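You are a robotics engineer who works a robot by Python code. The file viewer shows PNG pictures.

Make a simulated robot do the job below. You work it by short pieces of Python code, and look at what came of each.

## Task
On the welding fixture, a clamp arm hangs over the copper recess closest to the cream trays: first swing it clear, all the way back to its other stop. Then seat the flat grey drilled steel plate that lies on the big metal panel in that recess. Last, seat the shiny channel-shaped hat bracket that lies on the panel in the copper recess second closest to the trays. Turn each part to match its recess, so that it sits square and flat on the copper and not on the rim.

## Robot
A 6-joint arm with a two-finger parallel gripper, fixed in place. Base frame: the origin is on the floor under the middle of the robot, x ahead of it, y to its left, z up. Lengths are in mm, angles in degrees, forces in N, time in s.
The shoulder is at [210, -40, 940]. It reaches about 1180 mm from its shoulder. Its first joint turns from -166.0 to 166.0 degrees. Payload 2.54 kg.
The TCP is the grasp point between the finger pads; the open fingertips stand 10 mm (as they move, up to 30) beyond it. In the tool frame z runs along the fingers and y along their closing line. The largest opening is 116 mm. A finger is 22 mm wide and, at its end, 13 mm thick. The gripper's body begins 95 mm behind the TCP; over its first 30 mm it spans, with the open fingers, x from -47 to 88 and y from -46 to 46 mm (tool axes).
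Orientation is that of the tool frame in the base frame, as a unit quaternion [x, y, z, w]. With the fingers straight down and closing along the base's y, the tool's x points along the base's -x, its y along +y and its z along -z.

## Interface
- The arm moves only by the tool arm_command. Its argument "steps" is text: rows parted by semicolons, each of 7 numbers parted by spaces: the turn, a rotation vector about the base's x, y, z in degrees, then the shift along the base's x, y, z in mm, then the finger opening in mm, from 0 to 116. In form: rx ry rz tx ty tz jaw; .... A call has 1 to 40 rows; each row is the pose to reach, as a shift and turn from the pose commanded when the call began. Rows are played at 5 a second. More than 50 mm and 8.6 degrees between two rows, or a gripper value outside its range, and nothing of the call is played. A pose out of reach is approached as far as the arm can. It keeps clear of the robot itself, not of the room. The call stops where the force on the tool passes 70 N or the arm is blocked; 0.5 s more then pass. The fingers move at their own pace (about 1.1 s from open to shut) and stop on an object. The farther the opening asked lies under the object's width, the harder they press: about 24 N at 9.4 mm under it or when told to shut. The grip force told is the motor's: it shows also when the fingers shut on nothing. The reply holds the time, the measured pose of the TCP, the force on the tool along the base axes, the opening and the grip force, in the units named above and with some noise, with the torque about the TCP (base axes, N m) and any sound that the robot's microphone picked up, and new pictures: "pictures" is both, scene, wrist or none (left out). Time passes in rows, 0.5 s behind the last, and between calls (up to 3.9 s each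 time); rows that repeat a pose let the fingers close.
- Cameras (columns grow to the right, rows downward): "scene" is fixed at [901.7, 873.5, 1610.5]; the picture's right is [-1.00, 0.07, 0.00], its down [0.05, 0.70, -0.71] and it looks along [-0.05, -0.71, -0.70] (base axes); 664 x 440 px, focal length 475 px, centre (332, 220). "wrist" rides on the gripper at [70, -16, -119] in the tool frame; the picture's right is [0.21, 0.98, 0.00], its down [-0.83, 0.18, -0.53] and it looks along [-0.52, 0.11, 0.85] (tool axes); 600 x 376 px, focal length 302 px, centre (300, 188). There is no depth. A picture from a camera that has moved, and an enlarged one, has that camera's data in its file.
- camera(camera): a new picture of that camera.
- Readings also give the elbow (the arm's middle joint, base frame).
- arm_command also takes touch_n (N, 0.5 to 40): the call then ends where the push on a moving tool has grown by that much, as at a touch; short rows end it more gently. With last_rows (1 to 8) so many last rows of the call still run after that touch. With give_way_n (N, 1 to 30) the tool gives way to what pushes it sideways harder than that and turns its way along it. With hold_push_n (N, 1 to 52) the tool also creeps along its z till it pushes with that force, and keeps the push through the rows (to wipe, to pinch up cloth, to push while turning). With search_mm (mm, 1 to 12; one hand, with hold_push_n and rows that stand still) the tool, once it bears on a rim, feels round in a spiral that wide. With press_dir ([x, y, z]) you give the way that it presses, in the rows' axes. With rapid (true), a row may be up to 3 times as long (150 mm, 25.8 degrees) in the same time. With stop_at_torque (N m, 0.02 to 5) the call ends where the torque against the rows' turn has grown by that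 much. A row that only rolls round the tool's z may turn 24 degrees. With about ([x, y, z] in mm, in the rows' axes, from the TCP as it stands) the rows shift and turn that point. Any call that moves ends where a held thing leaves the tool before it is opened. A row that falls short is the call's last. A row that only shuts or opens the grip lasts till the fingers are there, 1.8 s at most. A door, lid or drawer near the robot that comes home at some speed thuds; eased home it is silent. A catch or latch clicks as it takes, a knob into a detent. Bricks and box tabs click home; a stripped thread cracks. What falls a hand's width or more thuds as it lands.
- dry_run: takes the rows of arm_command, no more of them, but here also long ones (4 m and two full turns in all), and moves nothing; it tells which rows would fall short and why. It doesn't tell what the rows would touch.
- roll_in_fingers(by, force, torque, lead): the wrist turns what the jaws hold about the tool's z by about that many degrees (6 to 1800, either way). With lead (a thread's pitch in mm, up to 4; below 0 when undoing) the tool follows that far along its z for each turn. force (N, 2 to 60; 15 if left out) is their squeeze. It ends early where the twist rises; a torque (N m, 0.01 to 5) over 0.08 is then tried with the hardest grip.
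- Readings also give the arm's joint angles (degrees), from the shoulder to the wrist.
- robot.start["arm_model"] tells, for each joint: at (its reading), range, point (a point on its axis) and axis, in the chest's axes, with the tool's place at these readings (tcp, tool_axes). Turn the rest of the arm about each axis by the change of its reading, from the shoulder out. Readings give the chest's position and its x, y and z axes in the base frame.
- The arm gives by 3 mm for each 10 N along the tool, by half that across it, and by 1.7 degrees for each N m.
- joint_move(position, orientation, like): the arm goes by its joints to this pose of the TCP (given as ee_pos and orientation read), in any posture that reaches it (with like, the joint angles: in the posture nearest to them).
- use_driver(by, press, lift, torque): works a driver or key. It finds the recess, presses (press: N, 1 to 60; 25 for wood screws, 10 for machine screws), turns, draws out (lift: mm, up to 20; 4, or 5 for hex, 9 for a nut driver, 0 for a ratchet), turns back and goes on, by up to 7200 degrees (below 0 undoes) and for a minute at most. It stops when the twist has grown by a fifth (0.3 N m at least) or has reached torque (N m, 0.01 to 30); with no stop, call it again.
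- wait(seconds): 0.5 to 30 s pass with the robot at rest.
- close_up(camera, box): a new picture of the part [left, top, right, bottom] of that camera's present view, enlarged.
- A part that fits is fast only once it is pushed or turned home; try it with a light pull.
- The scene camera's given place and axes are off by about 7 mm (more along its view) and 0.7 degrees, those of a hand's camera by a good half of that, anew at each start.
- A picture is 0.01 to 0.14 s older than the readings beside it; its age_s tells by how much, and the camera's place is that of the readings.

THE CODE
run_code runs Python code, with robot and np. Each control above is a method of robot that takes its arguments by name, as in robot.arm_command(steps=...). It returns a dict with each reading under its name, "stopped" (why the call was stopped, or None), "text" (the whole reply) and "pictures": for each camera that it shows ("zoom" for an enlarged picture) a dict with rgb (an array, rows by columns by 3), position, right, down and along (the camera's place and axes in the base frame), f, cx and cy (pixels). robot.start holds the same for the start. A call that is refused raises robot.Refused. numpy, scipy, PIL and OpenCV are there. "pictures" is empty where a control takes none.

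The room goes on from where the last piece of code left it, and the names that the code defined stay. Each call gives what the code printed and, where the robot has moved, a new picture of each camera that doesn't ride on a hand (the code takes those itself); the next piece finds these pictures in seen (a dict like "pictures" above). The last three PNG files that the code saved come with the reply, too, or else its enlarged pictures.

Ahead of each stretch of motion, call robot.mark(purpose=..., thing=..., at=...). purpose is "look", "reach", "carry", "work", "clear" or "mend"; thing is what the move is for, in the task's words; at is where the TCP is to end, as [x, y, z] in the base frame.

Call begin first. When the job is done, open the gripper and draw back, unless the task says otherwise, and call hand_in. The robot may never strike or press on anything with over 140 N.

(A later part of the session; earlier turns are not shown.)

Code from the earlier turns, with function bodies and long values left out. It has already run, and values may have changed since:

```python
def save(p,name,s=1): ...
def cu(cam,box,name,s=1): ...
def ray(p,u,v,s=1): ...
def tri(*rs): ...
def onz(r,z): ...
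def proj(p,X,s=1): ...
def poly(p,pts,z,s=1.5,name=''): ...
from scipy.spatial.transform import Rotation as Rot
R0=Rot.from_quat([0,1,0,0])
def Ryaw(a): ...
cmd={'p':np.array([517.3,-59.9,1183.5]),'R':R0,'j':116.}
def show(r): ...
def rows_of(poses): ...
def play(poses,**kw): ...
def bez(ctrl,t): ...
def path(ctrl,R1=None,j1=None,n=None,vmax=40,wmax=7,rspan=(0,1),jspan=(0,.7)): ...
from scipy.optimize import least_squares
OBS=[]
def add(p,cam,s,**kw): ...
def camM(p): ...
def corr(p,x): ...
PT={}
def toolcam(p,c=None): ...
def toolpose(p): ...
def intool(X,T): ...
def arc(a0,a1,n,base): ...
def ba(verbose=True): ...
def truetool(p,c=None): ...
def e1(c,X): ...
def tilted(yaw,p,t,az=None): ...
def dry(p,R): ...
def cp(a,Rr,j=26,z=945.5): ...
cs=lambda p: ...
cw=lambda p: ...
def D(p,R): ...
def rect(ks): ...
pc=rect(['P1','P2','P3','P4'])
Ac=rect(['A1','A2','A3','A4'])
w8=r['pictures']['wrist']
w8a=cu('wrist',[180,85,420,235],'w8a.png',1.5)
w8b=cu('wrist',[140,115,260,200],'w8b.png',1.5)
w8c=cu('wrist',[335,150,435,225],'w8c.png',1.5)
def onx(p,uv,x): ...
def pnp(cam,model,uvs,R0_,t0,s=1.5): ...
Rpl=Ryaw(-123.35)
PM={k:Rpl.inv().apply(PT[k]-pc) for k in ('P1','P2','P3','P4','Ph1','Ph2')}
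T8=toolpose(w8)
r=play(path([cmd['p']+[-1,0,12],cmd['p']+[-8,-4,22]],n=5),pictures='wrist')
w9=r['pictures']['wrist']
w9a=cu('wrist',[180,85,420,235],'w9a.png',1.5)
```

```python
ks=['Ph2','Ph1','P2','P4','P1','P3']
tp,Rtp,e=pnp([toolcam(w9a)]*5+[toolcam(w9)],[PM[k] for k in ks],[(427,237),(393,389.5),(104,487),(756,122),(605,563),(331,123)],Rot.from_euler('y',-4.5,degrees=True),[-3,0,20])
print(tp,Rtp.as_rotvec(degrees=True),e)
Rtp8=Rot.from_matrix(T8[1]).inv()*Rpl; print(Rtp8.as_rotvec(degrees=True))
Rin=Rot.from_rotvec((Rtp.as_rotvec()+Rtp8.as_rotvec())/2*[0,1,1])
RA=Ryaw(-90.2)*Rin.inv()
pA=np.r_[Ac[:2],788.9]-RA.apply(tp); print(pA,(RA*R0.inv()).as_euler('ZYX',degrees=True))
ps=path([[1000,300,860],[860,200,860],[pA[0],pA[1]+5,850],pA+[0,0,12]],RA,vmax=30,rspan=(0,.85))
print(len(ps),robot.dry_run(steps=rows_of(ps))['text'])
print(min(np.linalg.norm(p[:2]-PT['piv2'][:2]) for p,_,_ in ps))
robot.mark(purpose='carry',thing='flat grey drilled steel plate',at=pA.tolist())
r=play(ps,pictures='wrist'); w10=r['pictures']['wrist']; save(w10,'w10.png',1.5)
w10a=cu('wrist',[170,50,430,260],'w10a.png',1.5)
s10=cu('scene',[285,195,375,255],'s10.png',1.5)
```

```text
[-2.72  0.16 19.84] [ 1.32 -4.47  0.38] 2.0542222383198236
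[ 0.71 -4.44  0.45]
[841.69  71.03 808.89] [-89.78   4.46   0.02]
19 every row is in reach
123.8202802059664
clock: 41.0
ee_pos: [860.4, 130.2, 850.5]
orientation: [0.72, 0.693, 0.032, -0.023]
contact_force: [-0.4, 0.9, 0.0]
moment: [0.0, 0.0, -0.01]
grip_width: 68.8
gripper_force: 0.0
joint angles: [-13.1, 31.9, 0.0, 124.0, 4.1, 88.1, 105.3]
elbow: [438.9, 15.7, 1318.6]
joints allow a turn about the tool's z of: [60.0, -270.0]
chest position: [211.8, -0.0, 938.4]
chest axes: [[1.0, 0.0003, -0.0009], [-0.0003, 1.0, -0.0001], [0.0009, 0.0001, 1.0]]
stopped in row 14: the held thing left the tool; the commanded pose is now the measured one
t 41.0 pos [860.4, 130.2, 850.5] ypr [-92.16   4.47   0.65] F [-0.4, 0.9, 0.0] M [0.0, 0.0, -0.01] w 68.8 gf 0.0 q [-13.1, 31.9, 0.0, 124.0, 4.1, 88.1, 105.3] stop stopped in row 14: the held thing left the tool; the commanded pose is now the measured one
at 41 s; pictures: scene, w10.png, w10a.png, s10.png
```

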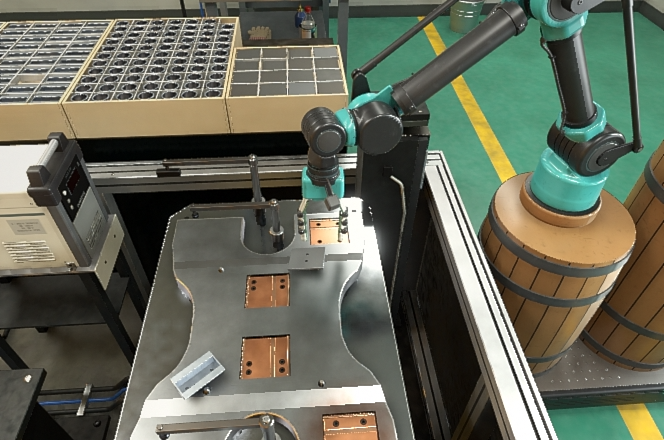

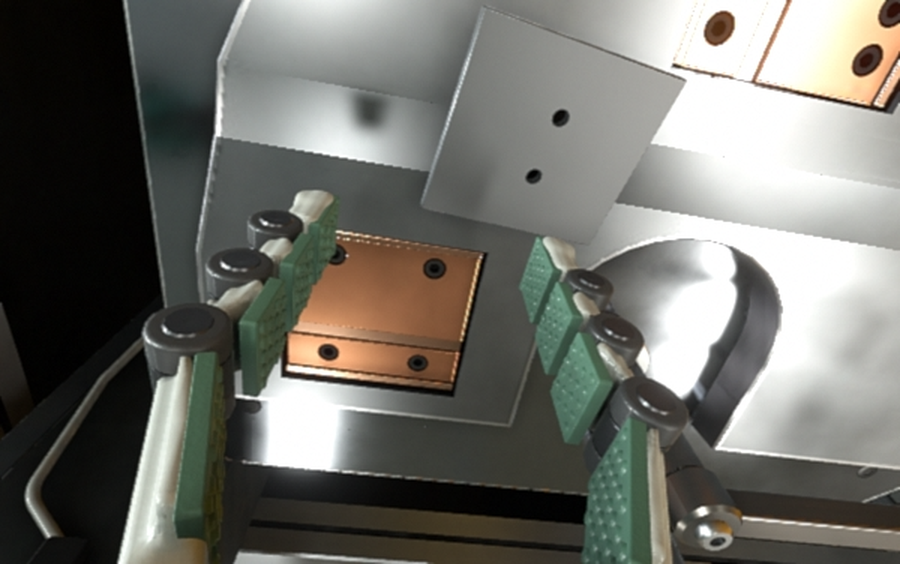

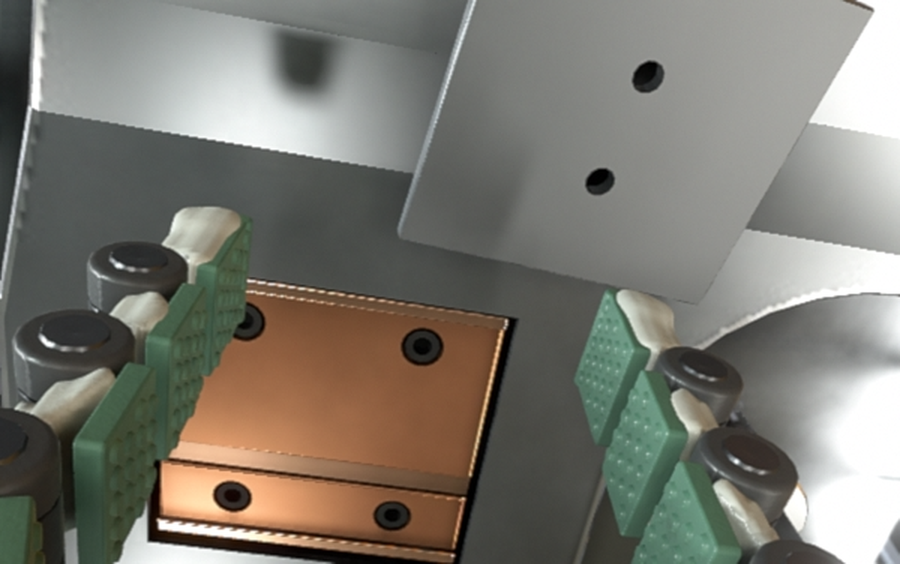

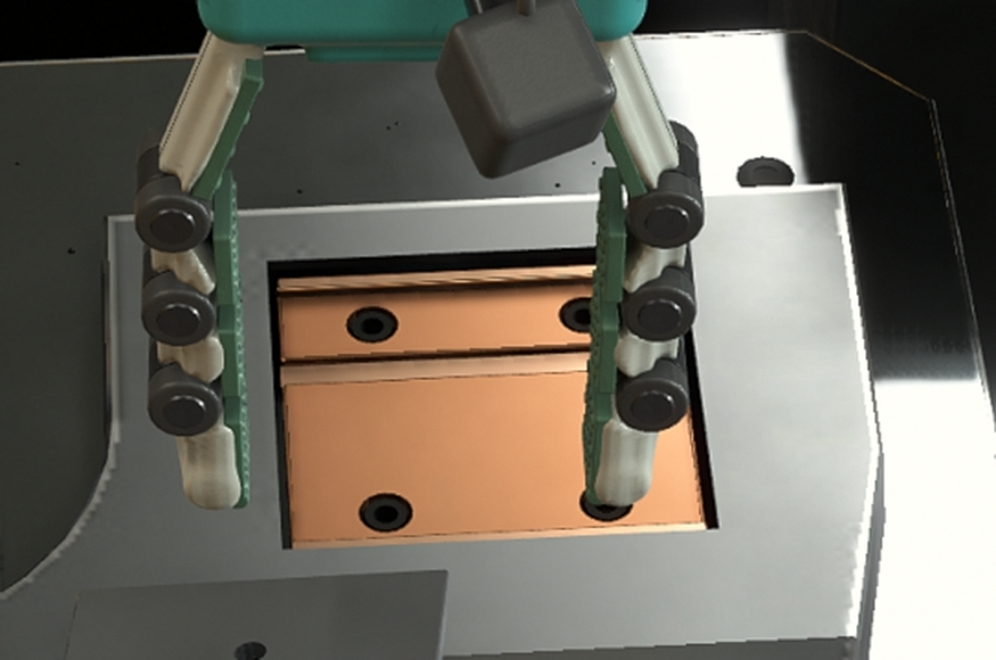

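```python
w10b=cu('wrist',[250,0,490,170],'w10b.png',1.5)
s10b=cu('scene',[277,238,337,278],'s10b.png',1.5)
w10c=cu('wrist',[175,145,345,275],'w10c.png',1.5)
```

```text
at 41 s; pictures: w10b.png, s10b.png, w10c.png
```

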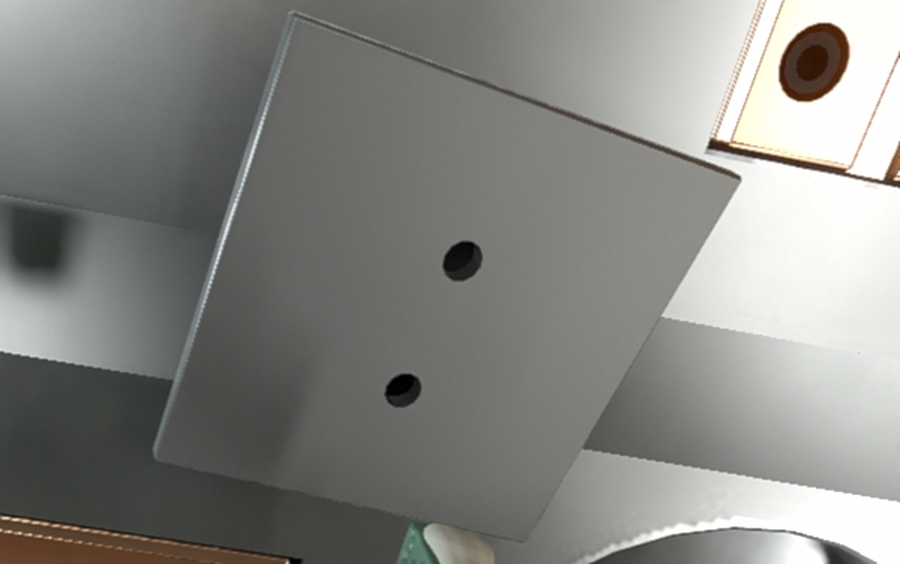

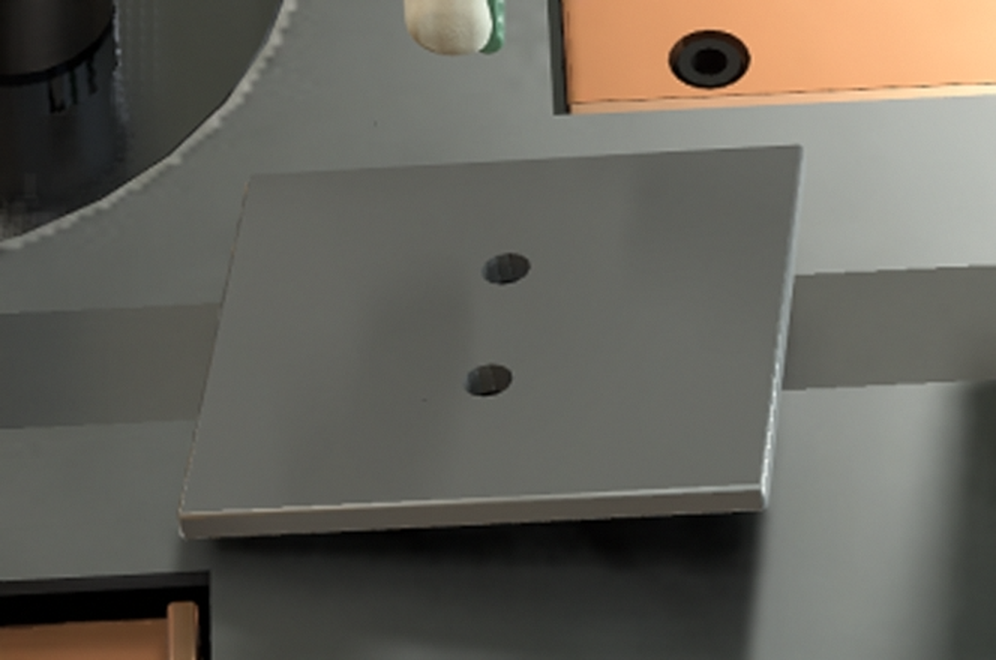

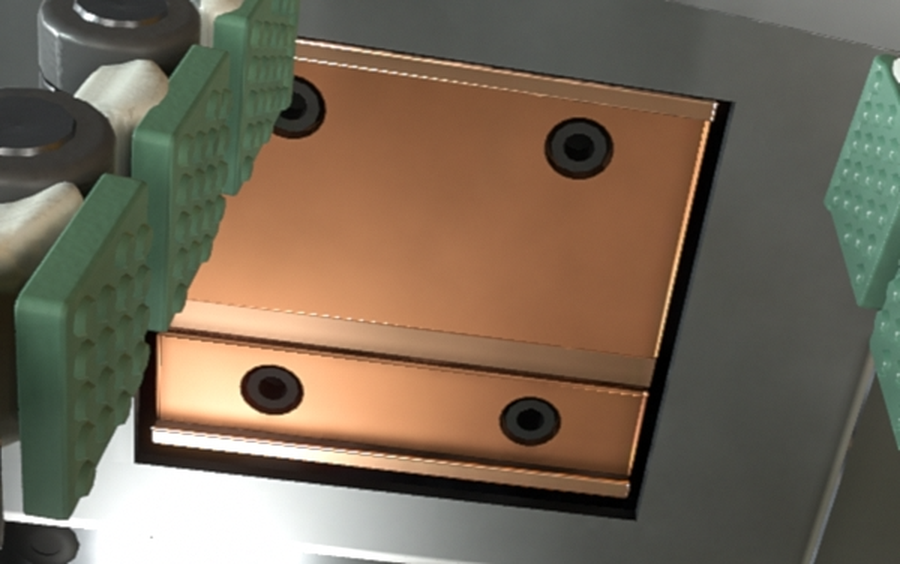

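```python
add(w10c,'w',1.5,A4=(735,101),A1=(637,519),A2=(134,462),As3=(579,147),As1=(530,420),As2=(272,389))
add(w10b,'w',1.5,Bs3=(813,62),Q3=(294,13),Q4=(742,178),Q1=(526,542),Q2=(156,460),Qh2=(463,260.5),Qh1=(403,390))
add(s10b,'s',1.5,Q1=(249,176),Q2=(802,144),Q3=(764,488),Q4=(179,515),Qh1=(506,268),Qh2=(489,379.5))
add(w10,'w',1.5,piv2=(717,541),Bs1=(868,60))
add(s10,'s',1.5,La=(654,408),Lb=(184,411),Lc=(663,219),Ld=(171,225)); add(w10a,'w',1.5,La=(138,256),Lb=(703,367),Ld=(750,451))
OBS[:]=[o for o in OBS if o[0] not in('Lc','Ld')]
ba(False)
Qc=rect(['Q1','Q2','Q3','Q4']); Ac=rect(['A1','A2','A3','A4']); print(PT['Qh1'],PT['Qh2'])
T10=truetool(w10); print(T10[0],intool(PT['La'],T10),intool(PT['Lb'],T10))
X=np.array([PT[k] for k in ['Q1','Q2','Q3','Q4']])
ex=(X[2]+X[3]-X[0]-X[1]); ex/=np.linalg.norm(ex); ey=(X[0]+X[3]-X[1]-X[2]); ey/=np.linalg.norm(ey); ez=np.cross(ex,ey); print(ex,ey,ez)
print('slope',onz(ray(cs(s10b),900,270,1.5),784.6),onz(ray(cs(s10b),900,384,1.5),792.8))
# thickness
o,d=ray(cs(s10b),764,513,1.5); print(tri((o,d),(PT['Q3'],ez))[0]-PT['Q3'])
o,d=ray(cs(s10b),181,540,1.5); print(tri((o,d),(PT['Q4'],ez))[0]-PT['Q4'])
s10f=cu('scene',[294,222,314,246],'s10f.png',1.2)
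for uv in [(247,508),(588,505),(212,509),(617,507)]:
    o,d=ray(cs(s10),*uv,1.5); o=intool(o,T10); d=T10[1].T@d; print(o+d*(10.5-o[0])/d[0])
```

```text
cal [ 0.59  1.32  0.55  0.1   0.37 -0.25] [ 6.1  -0.96 -2.76  0.16 -0.08  0.27] sd [1.88 2.84 2.84 0.11 0.1  0.08 0.31 1.77 2.87 0.07 0.08 0.1 ]
views [[-0.12 -0.38  0.09  0.05 -0.01  0.04]
 [-0.17  0.13 -0.28  0.04  0.07 -0.02]
 [-0.38  0.04 -0.47  0.08 -0.03  0.03]
 [ 0.16  0.23  0.19 -0.03 -0.02  0.  ]
 [ 0.03  0.08  0.25 -0.12 -0.01 -0.06]
 [ 0.28 -0.11  0.16 -0.02  0.    0.03]]
rms 0.3866084508848744 [('piv2', 's', [-0.2, 1.9])]
['Q1', 'Q2', 'Q3', 'Q4'] centre [898.38 167.01 799.94]
   [932.33 126.84 788.74] len 78.6 ang 173.9
   [854.83 135.14 798.63] len 74.1 ang 82.4
   [864.45 207.56 811.23] len 78.6 ang -6.7
   [941.93 198.51 801.16] len 73.4 ang -97.6
['A1', 'A2', 'A3', 'A4'] centre [841.79  69.86 784.51]
   [888.61  25.27 784.27] len 93.9 ang 179.8
   [794.7   25.53 784.41] len 88.9 ang 89.8
   [795.   114.48 784.7 ] len 93.9 ang -0.2
   [888.86 114.16 784.64] len 88.9 ang -90.2
[896.88 155.17 798.35] [900.   178.77 802.57]
[860.14 130.68 849.9 ] [ 11.83 -47.14  -3.1 ] [11.   47.57 -3.06]
[0.13 0.98 0.17] [ 0.99 -0.11 -0.13] [-0.11  0.18 -0.98]
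slope [841.91 146.95 784.6 ] [844.03 174.88 792.8 ]
[-0.15  0.74 -4.03]
[-0.13  0.79 -3.96]
[10.5  35.48 23.83]
[ 10.5  -34.32  24.21]
[10.5  42.63 23.98]
[ 10.5  -40.29  24.86]
at 41 s; pictures: s10f.png
```

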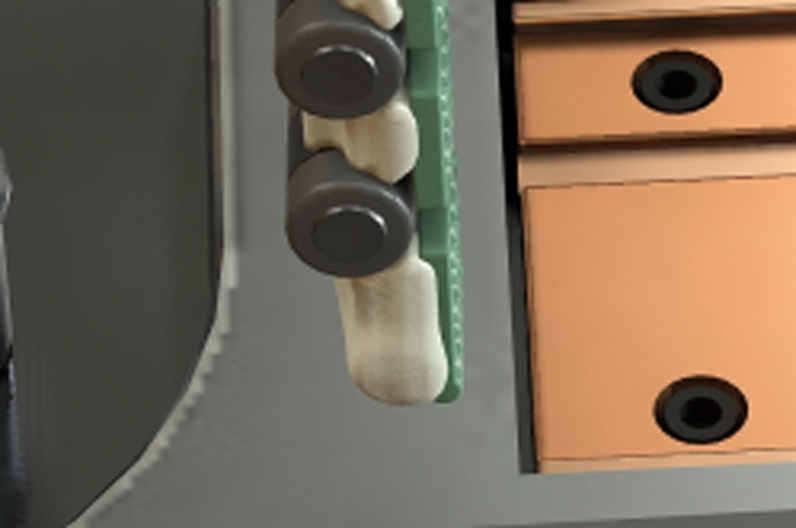

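```python
Rq=Rot.from_matrix(np.array([-ey,ex,ez]).T); ezq=Rq.apply([0,0,1])
gq=Qc-18*ezq; print(gq,(Rq*R0.inv()).as_euler('ZYX',degrees=True))
cmd.update(p=T10[0].copy(),R=Rot.from_matrix(T10[1]),j=69)
ps=path([[870,138,872],gq-55*ezq,gq-16*ezq],Rq,88,n=14,rspan=(0,.92),wmax=8.4)
mx=max((b[1]*a[1].inv()).magnitude() for a,b in zip(ps[:-1],ps[1:])); print(np.degrees(mx))
if np.degrees(mx)>8.5: ps=path([[870,138,872],gq-55*ezq,gq-16*ezq],Rq,88,rspan=(0,.92),wmax=8.4)
print(len(ps),robot.dry_run(steps=rows_of(ps))['text'])
for p,R,j in ps:
    tips=[p+R.apply([sx*11,sy*(j/2+k),24]) for sx in(-1,1) for sy in (-1,1) for k in (0,13)]
    print(round(min(-(t-Qc)@ezq for t in tips),1),end=' ')
```

```text
[900.28 163.71 817.53] [-6.36  7.29  9.84]
9.912406090923058
17 every row is in reach
21.4 23.3 26.2 29.7 33.2 36.1 38.1 38.6 37.3 34.3 30.0 25.1 20.4 16.2 12.9 10.8 10.0
at 41 s; pictures: scene
```

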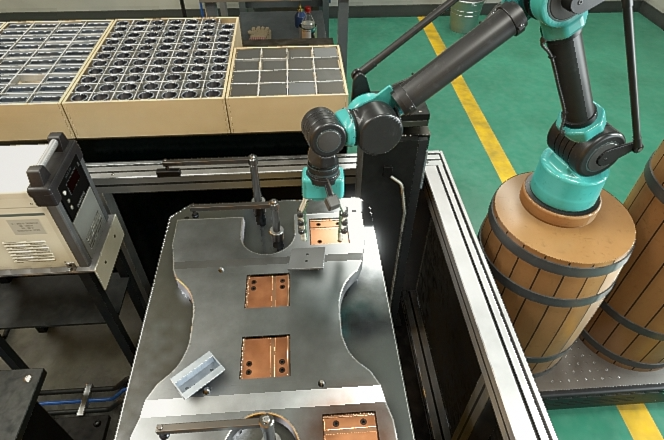

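```python
robot.mark(purpose='mend',thing='flat grey drilled steel plate',at=gq.tolist())
r=play(ps,pictures='wrist'); w11=r['pictures']['wrist']; save(w11,'w11.png',1.5)
T11=toolpose(w11); print(T11[0],cmd['p'],intool(Qc,T11),(Rq.inv()*Rot.from_matrix(T11[1])).as_rotvec(degrees=True))
w11a=cu('wrist',[180,65,420,235],'w11a.png',1.5)
s11=cu('scene',[262,215,352,285],'s11.png',1.5)
for k in ['Q1','Q2','Q3','Q4','Qh1','Qh2']: print(k,proj(cw(w11a),PT[k],1.5))
```

```text
t 44.6 pos [901.3, 159.5, 834.7] ypr [-6.28  7.35  9.96] F [0.4, 0.3, -0.5] M [-0.01, 0.01, 0.02] w 88.3 gf 0.1 q [-12.2, 41.0, 0.0, 120.3, 11.8, 93.6, 19.5] stop None
[900.72 161.94 834.27] [901.97 160.76 833.17] [-1.54 -1.17 34.72] [ 0.01  0.06 -0.02]
Q1 [178.26 446.23]
Q2 [213.09  13.79]
Q3 [692.08 119.18]
Q4 [555.36 510.9 ]
Qh1 [340.14 285.86]
Qh2 [478.85 312.66]
at 45 s; pictures: scene, w11.png, w11a.png, s11.png
```

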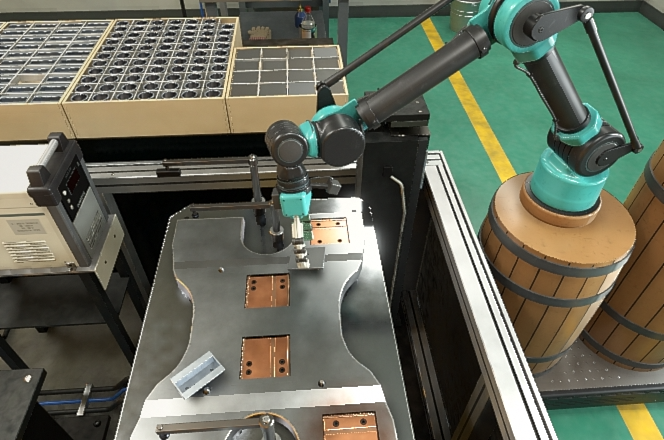

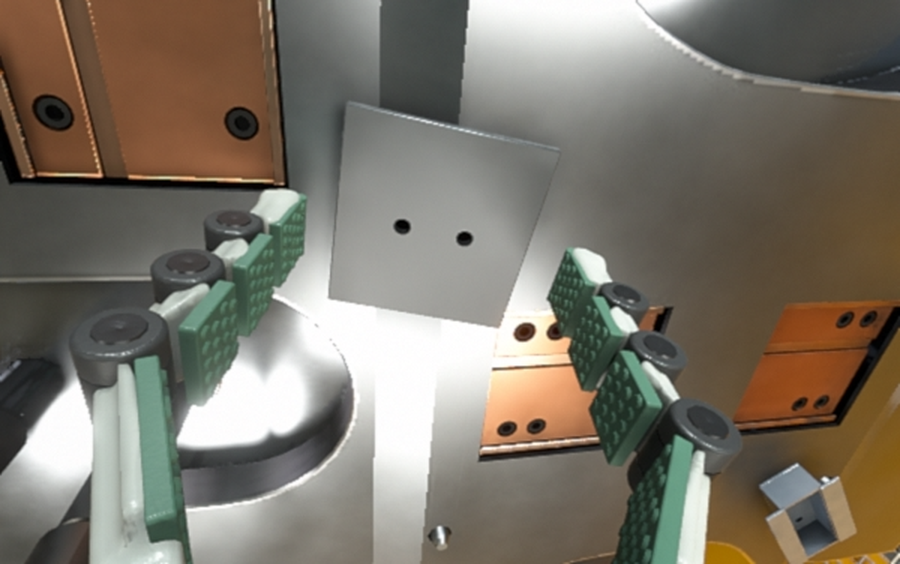

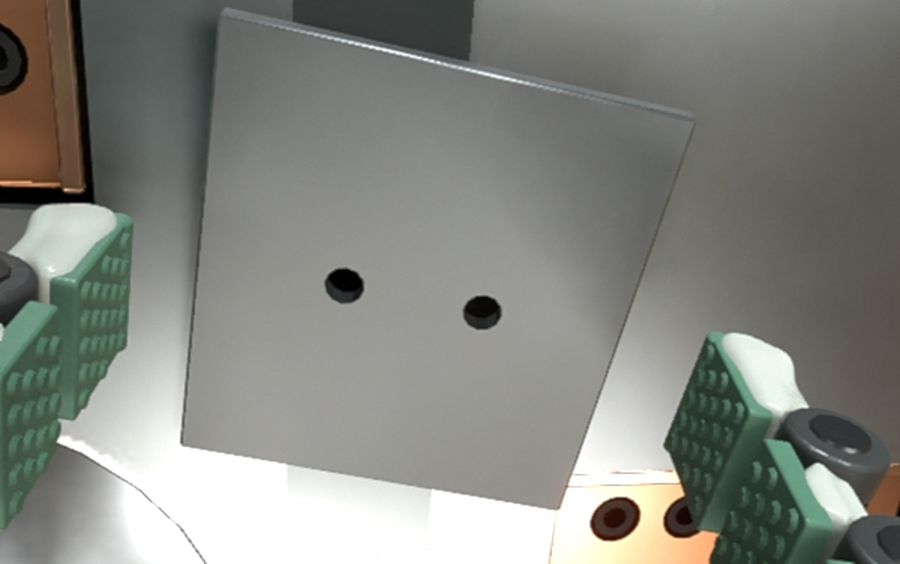

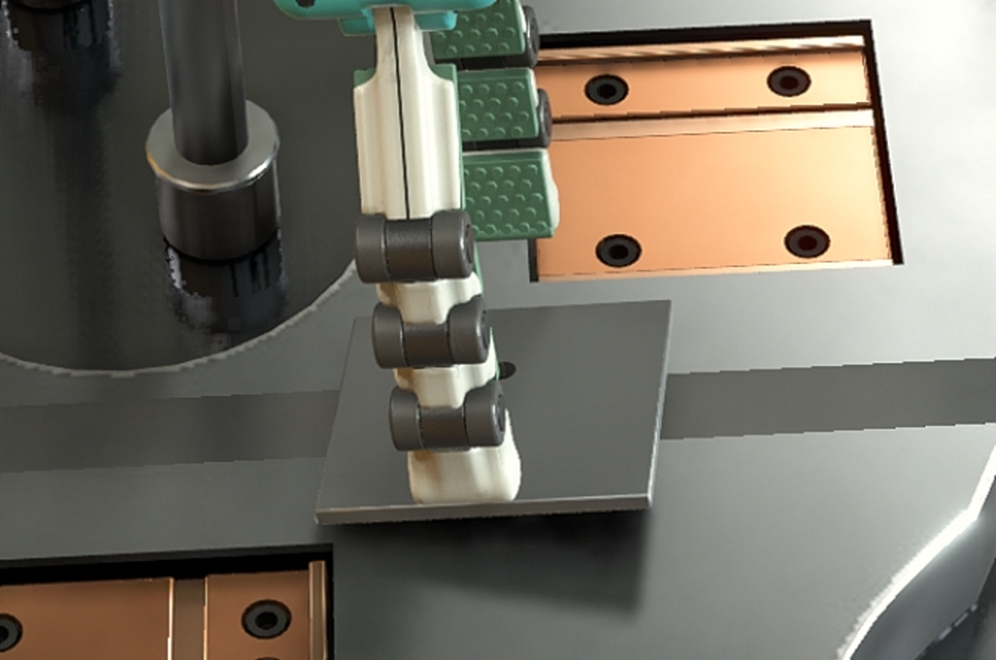

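```python
g2=cmd['p']+Rq.apply([-1.0,-0.4,16.7])
r=play(path([g2],j1=83,n=5),touch_n=4,pictures='wrist'); w12=r['pictures']['wrist']; T12=toolpose(w12); print(intool(Qc,T12))
if r['stopped'] is None:
    r=play([(g2,Rq,63)],pictures='wrist'); w12=r['pictures']['wrist']; T12=toolpose(w12); print(intool(Qc,T12))
w12a=cu('wrist',[180,70,420,245],'w12a.png',1.5)
w12c=cu('wrist',[330,150,430,225],'w12c.png',1.5)
s12=cu('scene',[272,225,342,280],'s12.png',1.5)
```

```text
t 46.2 pos [902.1, 162.8, 818.1] ypr [-6.4   7.36  9.96] F [-0.2, -0.2, 0.9] M [0.01, 0.01, 0.0] w 82.2 gf 0.0 q [-12.3, 42.3, 0.0, 122.2, 11.8, 93.7, 19.6] stop None
[ 0.54  0.01 18.36]
t 46.8 pos [901.9, 162.3, 818.4] ypr [-6.28  7.57  9.72] F [0.3, -2.0, 2.7] M [-0.07, 0.04, -0.02] w 74.1 gf 23.9 q [-12.4, 42.3, 0.0, 122.1, 11.6, 93.8, 19.7] stop None
[ 1.04  1.44 17.23]
at 47 s; pictures: scene, w12a.png, w12c.png, s12.png
```

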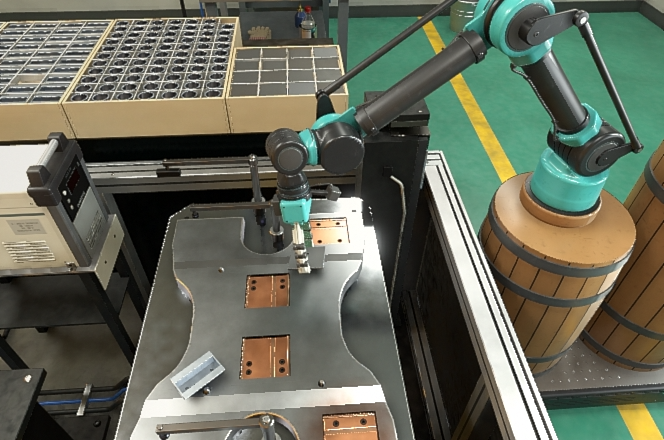

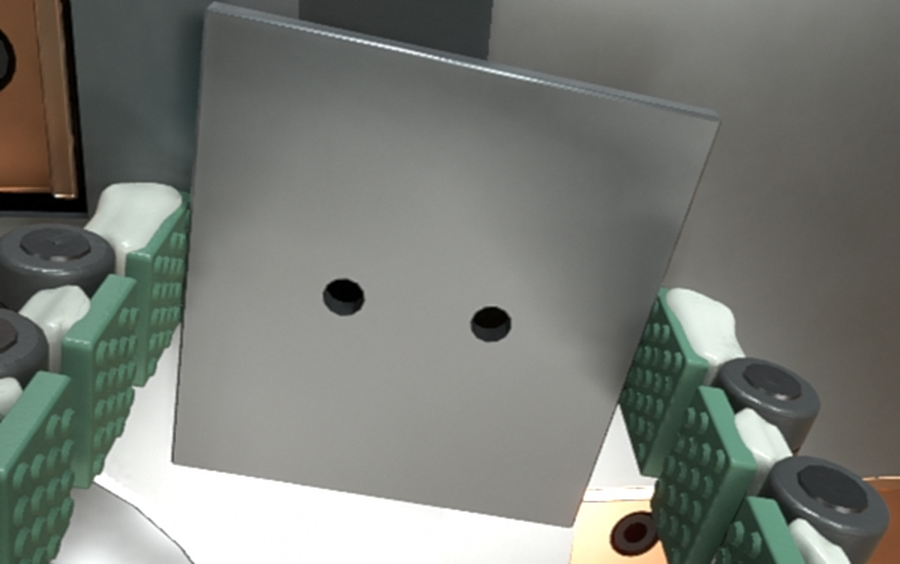

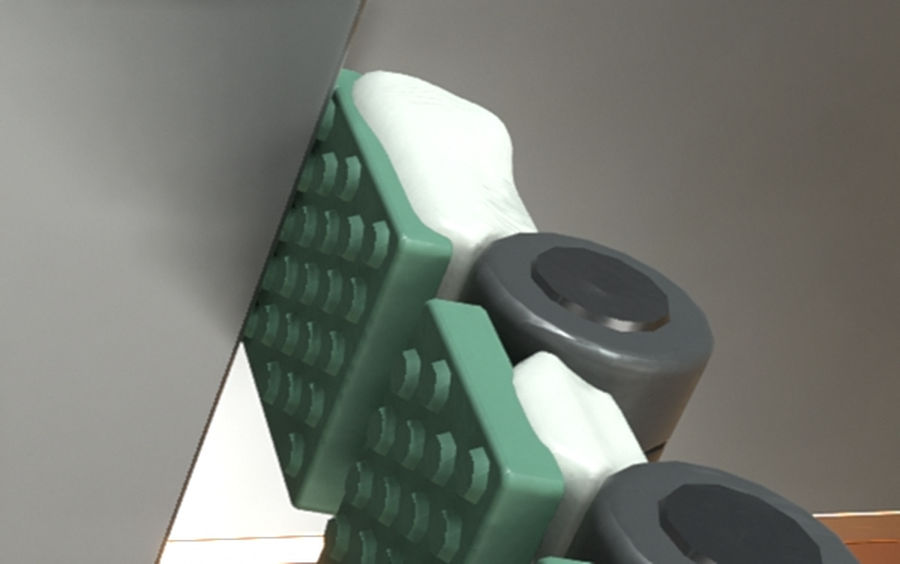

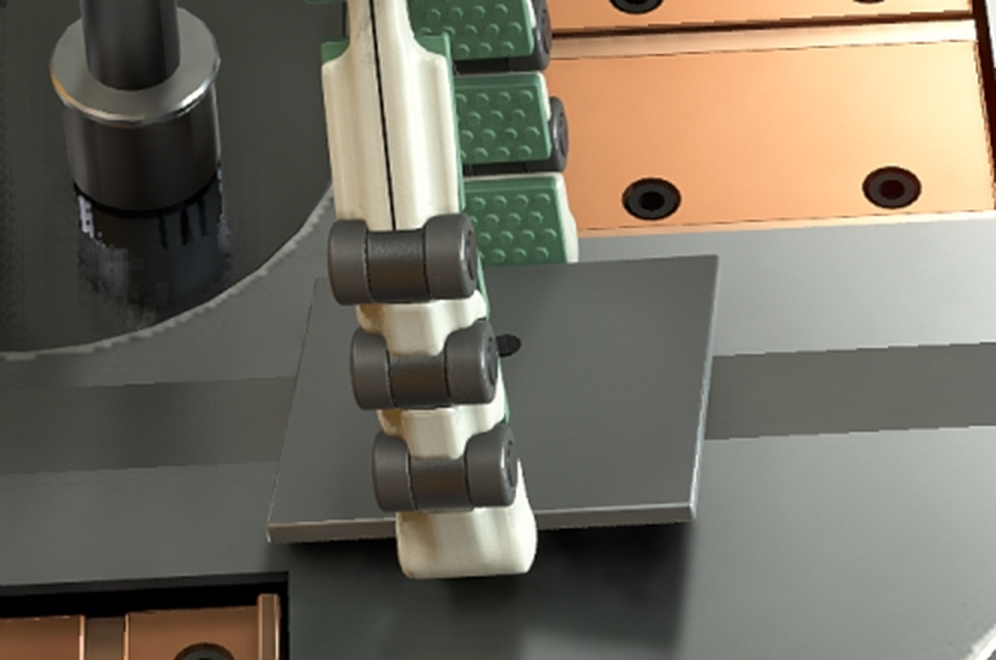

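```python
QM={'Q1':[-39.4,-36.9,0],'Q2':[39.4,-36.9,0],'Q3':[39.4,36.9,0],'Q4':[-39.4,36.9,0],'Qh1':[0,-12.07,-.3],'Qh2':[0,12.07,-.3]}
ks=list(QM)
tp,Rtp,e=pnp(toolcam(w12a),[QM[k] for k in ks],[(172,463),(204,9),(721,121),(572,527),(343.5,297),(491,324)],Rot.identity(),[0,0,18]); print(tp,Rtp.as_rotvec(degrees=True),e)
RA=Ryaw(-0.2)
pA=np.r_[(Ac-RA.apply([tp[0],0,0]))[:2],808.8]; print(pA)
ps=path([g2+[0,-2,30],[pA[0]+5,pA[1]+12,850],pA+[0,0,7]],RA,n=12,rspan=(.1,.85))
robot.mark(purpose='carry',thing='flat grey drilled steel plate',at=pA.tolist())
r=play(ps,pictures='wrist'); w13=r['pictures']['wrist']; save(w13,'w13.png',1.5); T13=toolpose(w13); print(T13[0])
w13a=cu('wrist',[160,55,440,255],'w13a.png',1.5)
s13=cu('scene',[285,195,375,255],'s13.png',1.5)
```

```text
[ 0.49  0.2  17.6 ] [ 0.17  0.67 -0.21] 0.4668067851754927
[842.28  69.86 808.8 ]
t 50.1 pos [842.2, 69.6, 817.9] ypr [-0.11 -0.11  0.11] F [-0.5, 0.2, -1.7] M [-0.01, -0.01, 0.03] w 74.1 gf 24.0 q [-9.7, 32.1, 0.0, 129.8, 0.2, 89.9, 9.8] stop None
[840.77  69.8  816.41]
at 50 s; pictures: scene, w13.png, w13a.png, s13.png
```

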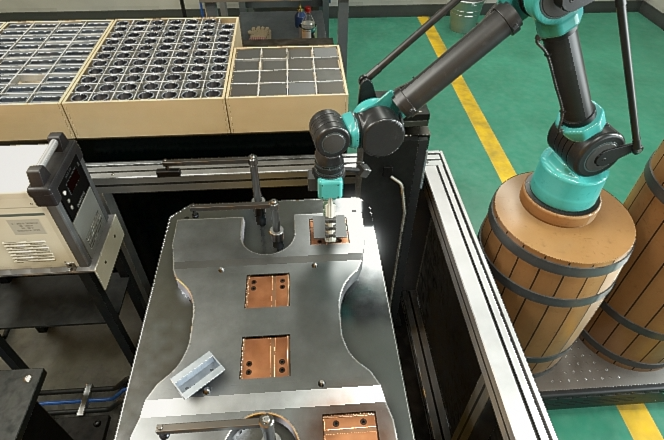

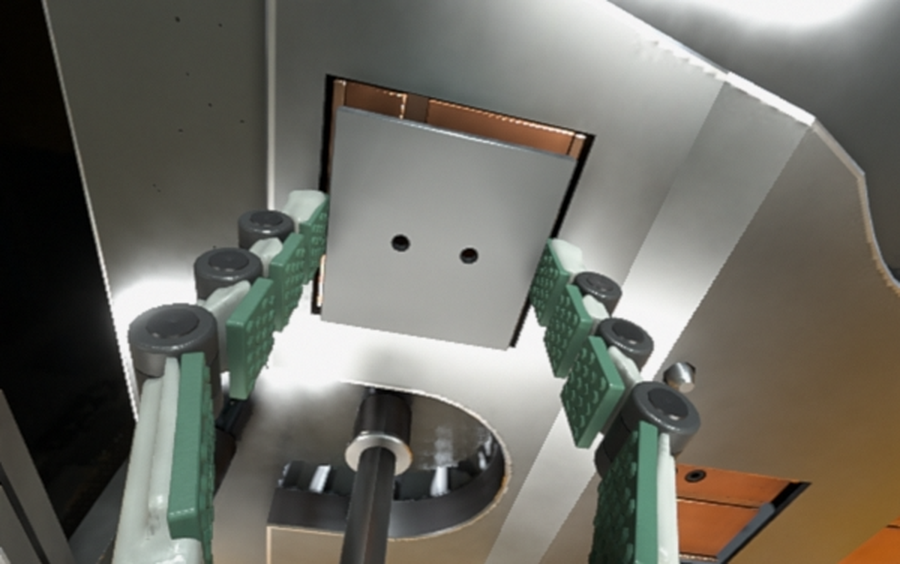

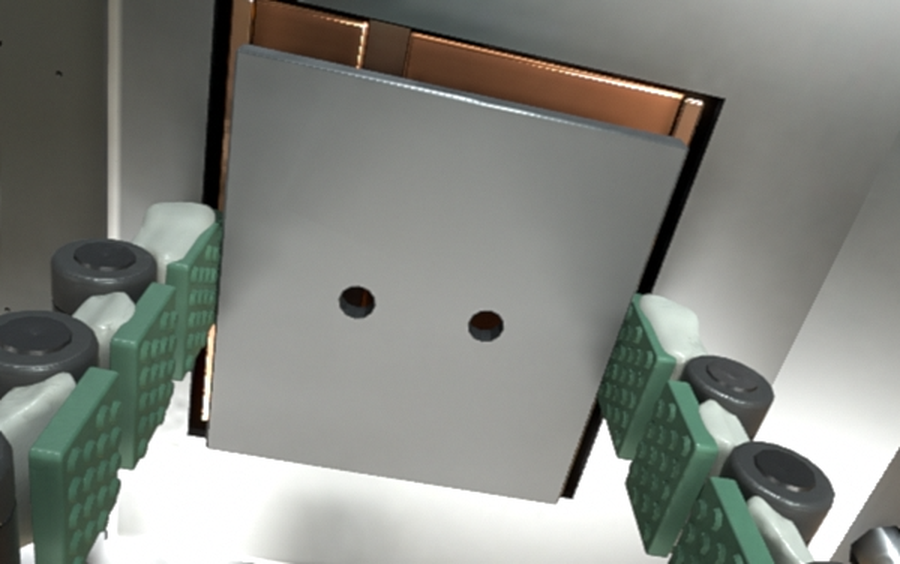

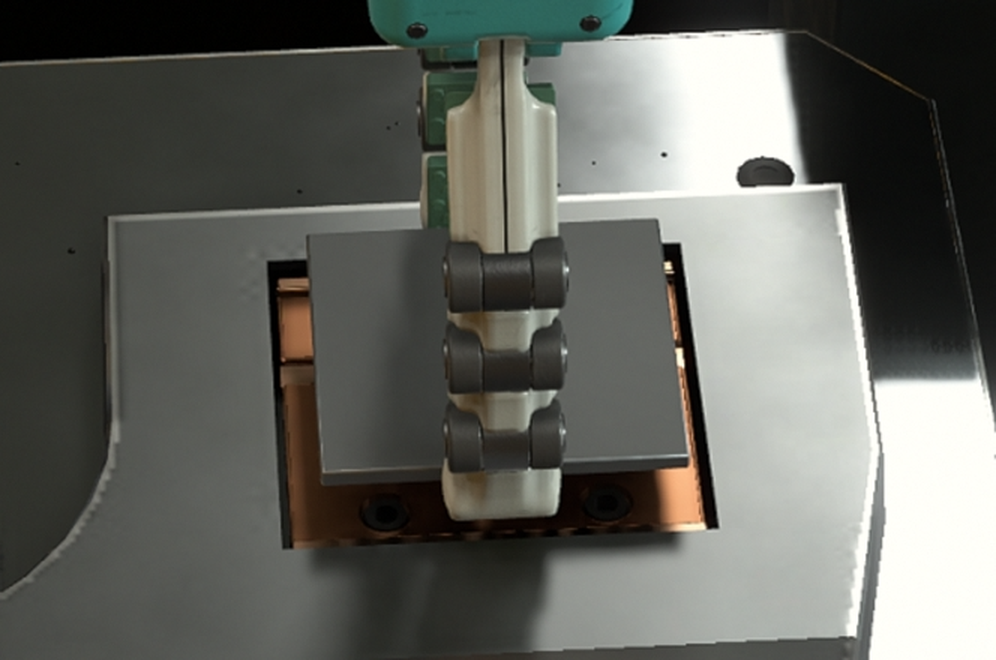

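```python
add(w13a,'w',1.5,A3=(726,98),A1=(187,434),A4=(573,499),R1=(206,447),R2=(239,48),R3=(688,148),R4=(557,502))
add(w13,'w',1.5,A2=(326,73))
add(s13,'s',1.5,R1=(307,235),R2=(659,219),R3=(689,455),R4=(321,472))
ba(False)
Rc_=rect(['R1','R2','R3','R4']); Ac=rect(['A1','A2','A3','A4']); print(Ac-Rc_)
for uv in [(252,8),(682,103)]: print('lip inner',onz(ray(cw(w13a),*uv,1.5),781.5))
```

```text
cal [ 0.56  1.54  0.36  0.1   0.37 -0.24] [ 6.06 -1.13 -2.68  0.16 -0.08  0.29] sd [1.87 2.83 2.8  0.1  0.1  0.08 0.31 1.76 2.86 0.07 0.08 0.1 ]
views [[ 0.01 -0.37  0.09  0.05 -0.    0.04]
 [-0.07  0.09 -0.32  0.04  0.08 -0.02]
 [-0.43  0.07 -0.49  0.08 -0.05  0.02]
 [ 0.25  0.2   0.16 -0.03 -0.01 -0.  ]
 [-0.04  0.03  0.2  -0.12 -0.01 -0.07]
 [ 0.25 -0.2   0.11 -0.01  0.    0.03]
 [-0.6   0.02  0.11 -0.01 -0.03  0.03]]
rms 0.386667344481403 [('piv2', 's', [-0.2, 1.9])]
['R1', 'R2', 'R3', 'R4'] centre [840.17  69.46 798.63]
   [879.51  32.44 798.43] len 78.9 ang 179.6
   [800.59  32.97 798.7 ] len 73.4 ang 89.6
   [801.06 106.38 798.89] len 78.5 ang -0.2
   [879.52 106.04 798.5 ] len 73.6 ang -90.0
['A1', 'A2', 'A3', 'A4'] centre [841.68  70.08 784.33]
   [888.51  25.42 784.07] len 93.9 ang 179.8
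   [794.58  25.79 784.24] len 88.9 ang 89.8
   [794.86 114.72 784.53] len 93.9 ang -0.2
   [888.77 114.37 784.47] len 88.9 ang -90.2
[  1.51   0.62 -14.3 ]
lip inner [797.76  31.28 781.5 ]
lip inner [797.74 108.26 781.5 ]
at 50 s; pictures: none, as the robot has not moved
```

```python
b=cmd['p']+[1.2,0.5,0]
ps=[(np.r_[b[:2],z],RA,63) for z in np.arange(814,802,-1.)]
r=play(ps,touch_n=2.5,pictures='wrist'); w14=r['pictures']['wrist']; T14=toolpose(w14); print(T14[0])
w14a=cu('wrist',[160,45,440,255],'w14a.png',1.5)
s14=cu('scene',[285,195,375,255],'s14.png',1.5)
```

```text
clock: 52.3
ee_pos: [842.9, 70.5, 809.7]
orientation: [0.001, 1.0, 0.0, 0.001]
contact_force: [-0.5, 0.4, -0.7]
moment: [-0.05, 0.03, -0.02]
grip_width: 74.1
gripper_force: 24.3
joint angles: [-9.9, 33.0, 0.0, 130.7, 0.1, 89.9, 10.0]
elbow: [448.0, 2.7, 1314.0]
joints allow a turn about the tool's z of: [160.0, -180.0]
chest position: [211.8, -0.1, 938.4]
chest axes: [[1.0, 0.0, -0.001], [0.0, 1.0, -0.0001], [0.001, 0.0001, 1.0]]
stopped in row 9: the force on the tool changed by as much as was asked; the commanded pose now lies on the row's line, as far along as the tool got
t 52.3 pos [842.9, 70.5, 809.7] ypr [-0.11 -0.11  0.  ] F [-0.5, 0.4, -0.7] M [-0.05, 0.03, -0.02] w 74.1 gf 24.3 q [-9.9, 33.0, 0.0, 130.7, 0.1, 89.9, 10.0] stop stopped in row 9: the force on the tool changed by as much as was asked; the commanded pose now lies on the row's line, as far along as the tool got
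[841.73  71.41 808.63]
at 52 s; pictures: scene, w14a.png, s14.png
```

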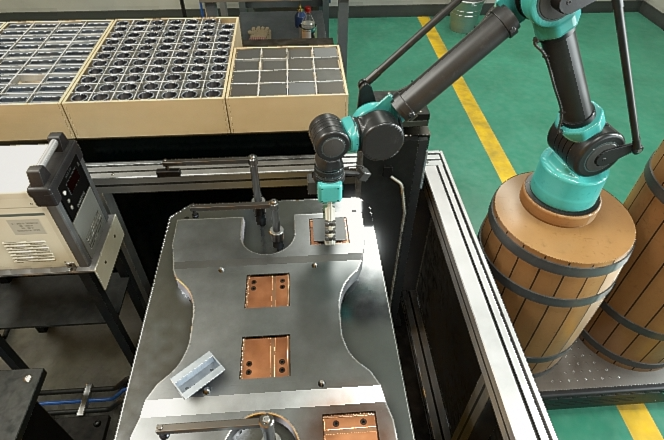

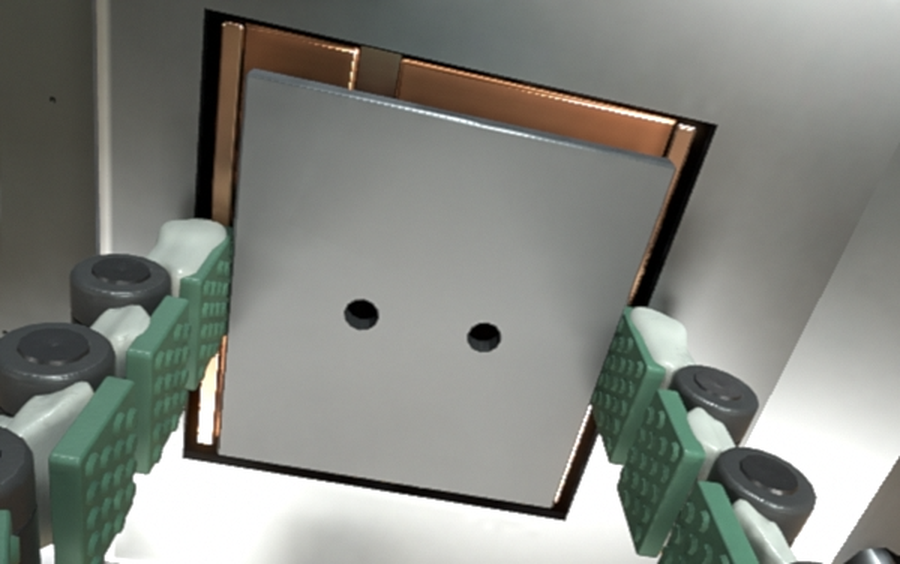

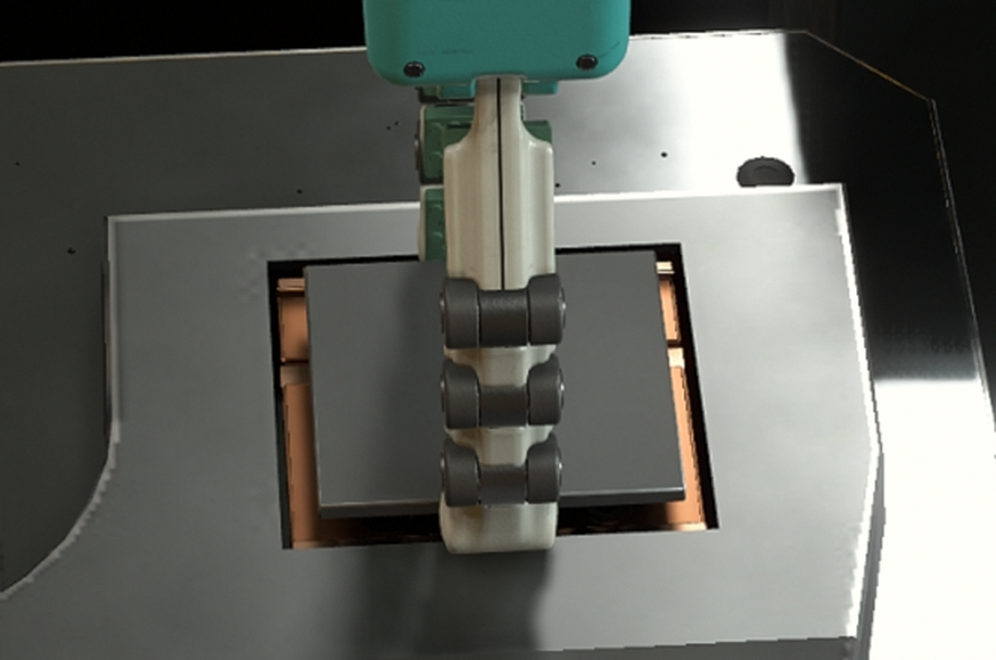

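```python
c=cw(w14a)
W=np.array([onz(ray(c,*uv,1.5),784.3) for uv in [(182,457),(204,9),(718,125),(565,520)]])
Q=np.array([onz(ray(c,*uv,1.5),790.8) for uv in [(219,453),(248,73),(677,166),(553,506)]])
off=Q.mean(0)-W.mean(0); print(W,Q,off)
cmd.update(p=np.r_[b[:2],808.4],R=RA)
if abs(off[1])<1.3:
    robot.mark(purpose='clear',thing='flat grey drilled steel plate',at=cmd['p'].tolist())
    r=play([(cmd['p'],RA,70),(cmd['p'],RA,77),(cmd['p'],RA,84)],pictures='wrist'); print(r['text'])
    w15a=cu('wrist',[160,45,440,255],'w15a.png',1.5)
    s15=cu('scene',[285,195,375,255],'s15.png',1.5)
```

```text
[[888.2   25.65 784.3 ]
 [794.53  25.73 784.3 ]
 [794.56 115.21 784.3 ]
 [888.5  114.77 784.3 ]] [[880.13  34.87 790.8 ]
 [801.48  34.77 790.8 ]
 [801.43 108.48 790.8 ]
 [879.7  108.56 790.8 ]] [-0.76  1.33  6.5 ]
at 52 s; pictures: none, as the robot has not moved
```

```python
for uv in [(243,24),(677,124),(222,21),(697,128)]: print('lip',onz(ray(c,*uv,1.5),781.3))
q=cmd['p']+[0.3,-1.4,0.2]
robot.mark(purpose='carry',thing='flat grey drilled steel plate',at=q.tolist())
r=play([(q,RA,63),(q,RA,63),(q,RA,70),(q,RA,77),(q,RA,84)],pictures='wrist'); print(r['text'])
w15a=cu('wrist',[160,45,440,255],'w15a.png',1.5)
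s15=cu('scene',[285,195,375,255],'s15.png',1.5)
```

```text
lip [796.04  31.55 781.3 ]
lip [796.48 109.05 781.3 ]
lip [796.31  28.06 781.3 ]
lip [796.4  112.84 781.3 ]
t 53.8 pos [844.7, 69.2, 810.4] ypr [-0.23  0.23  0.23] F [0.2, 0.6, 0.4] M [0.0, -0.01, 0.01] w 84.1 gf 0.1 q [-9.7, 33.1, 0.0, 130.5, 0.3, 90.1, 9.8] stop None
clock: 53.8
ee_pos: [844.7, 69.2, 810.4]
orientation: [0.002, 1.0, 0.002, -0.002]
contact_force: [0.2, 0.6, 0.4]
mean force: [-0.26, 0.44, -0.44]
moment: [0.0, -0.01, 0.01]
grip_width: 84.1
gripper_force: 0.1
joint angles: [-9.7, 33.1, 0.0, 130.5, 0.3, 90.1, 9.8]
elbow: [452.9, 2.3, 1312.0]
joints allow a turn about the tool's z of: [160.0, -180.0]
chest position: [211.8, -0.1, 938.4]
chest axes: [[1.0, 0.0, -0.001], [0.0, 1.0, -0.0001], [0.001, 0.0001, 1.0]]
at 54 s; pictures: scene, w15a.png, s15.png
```

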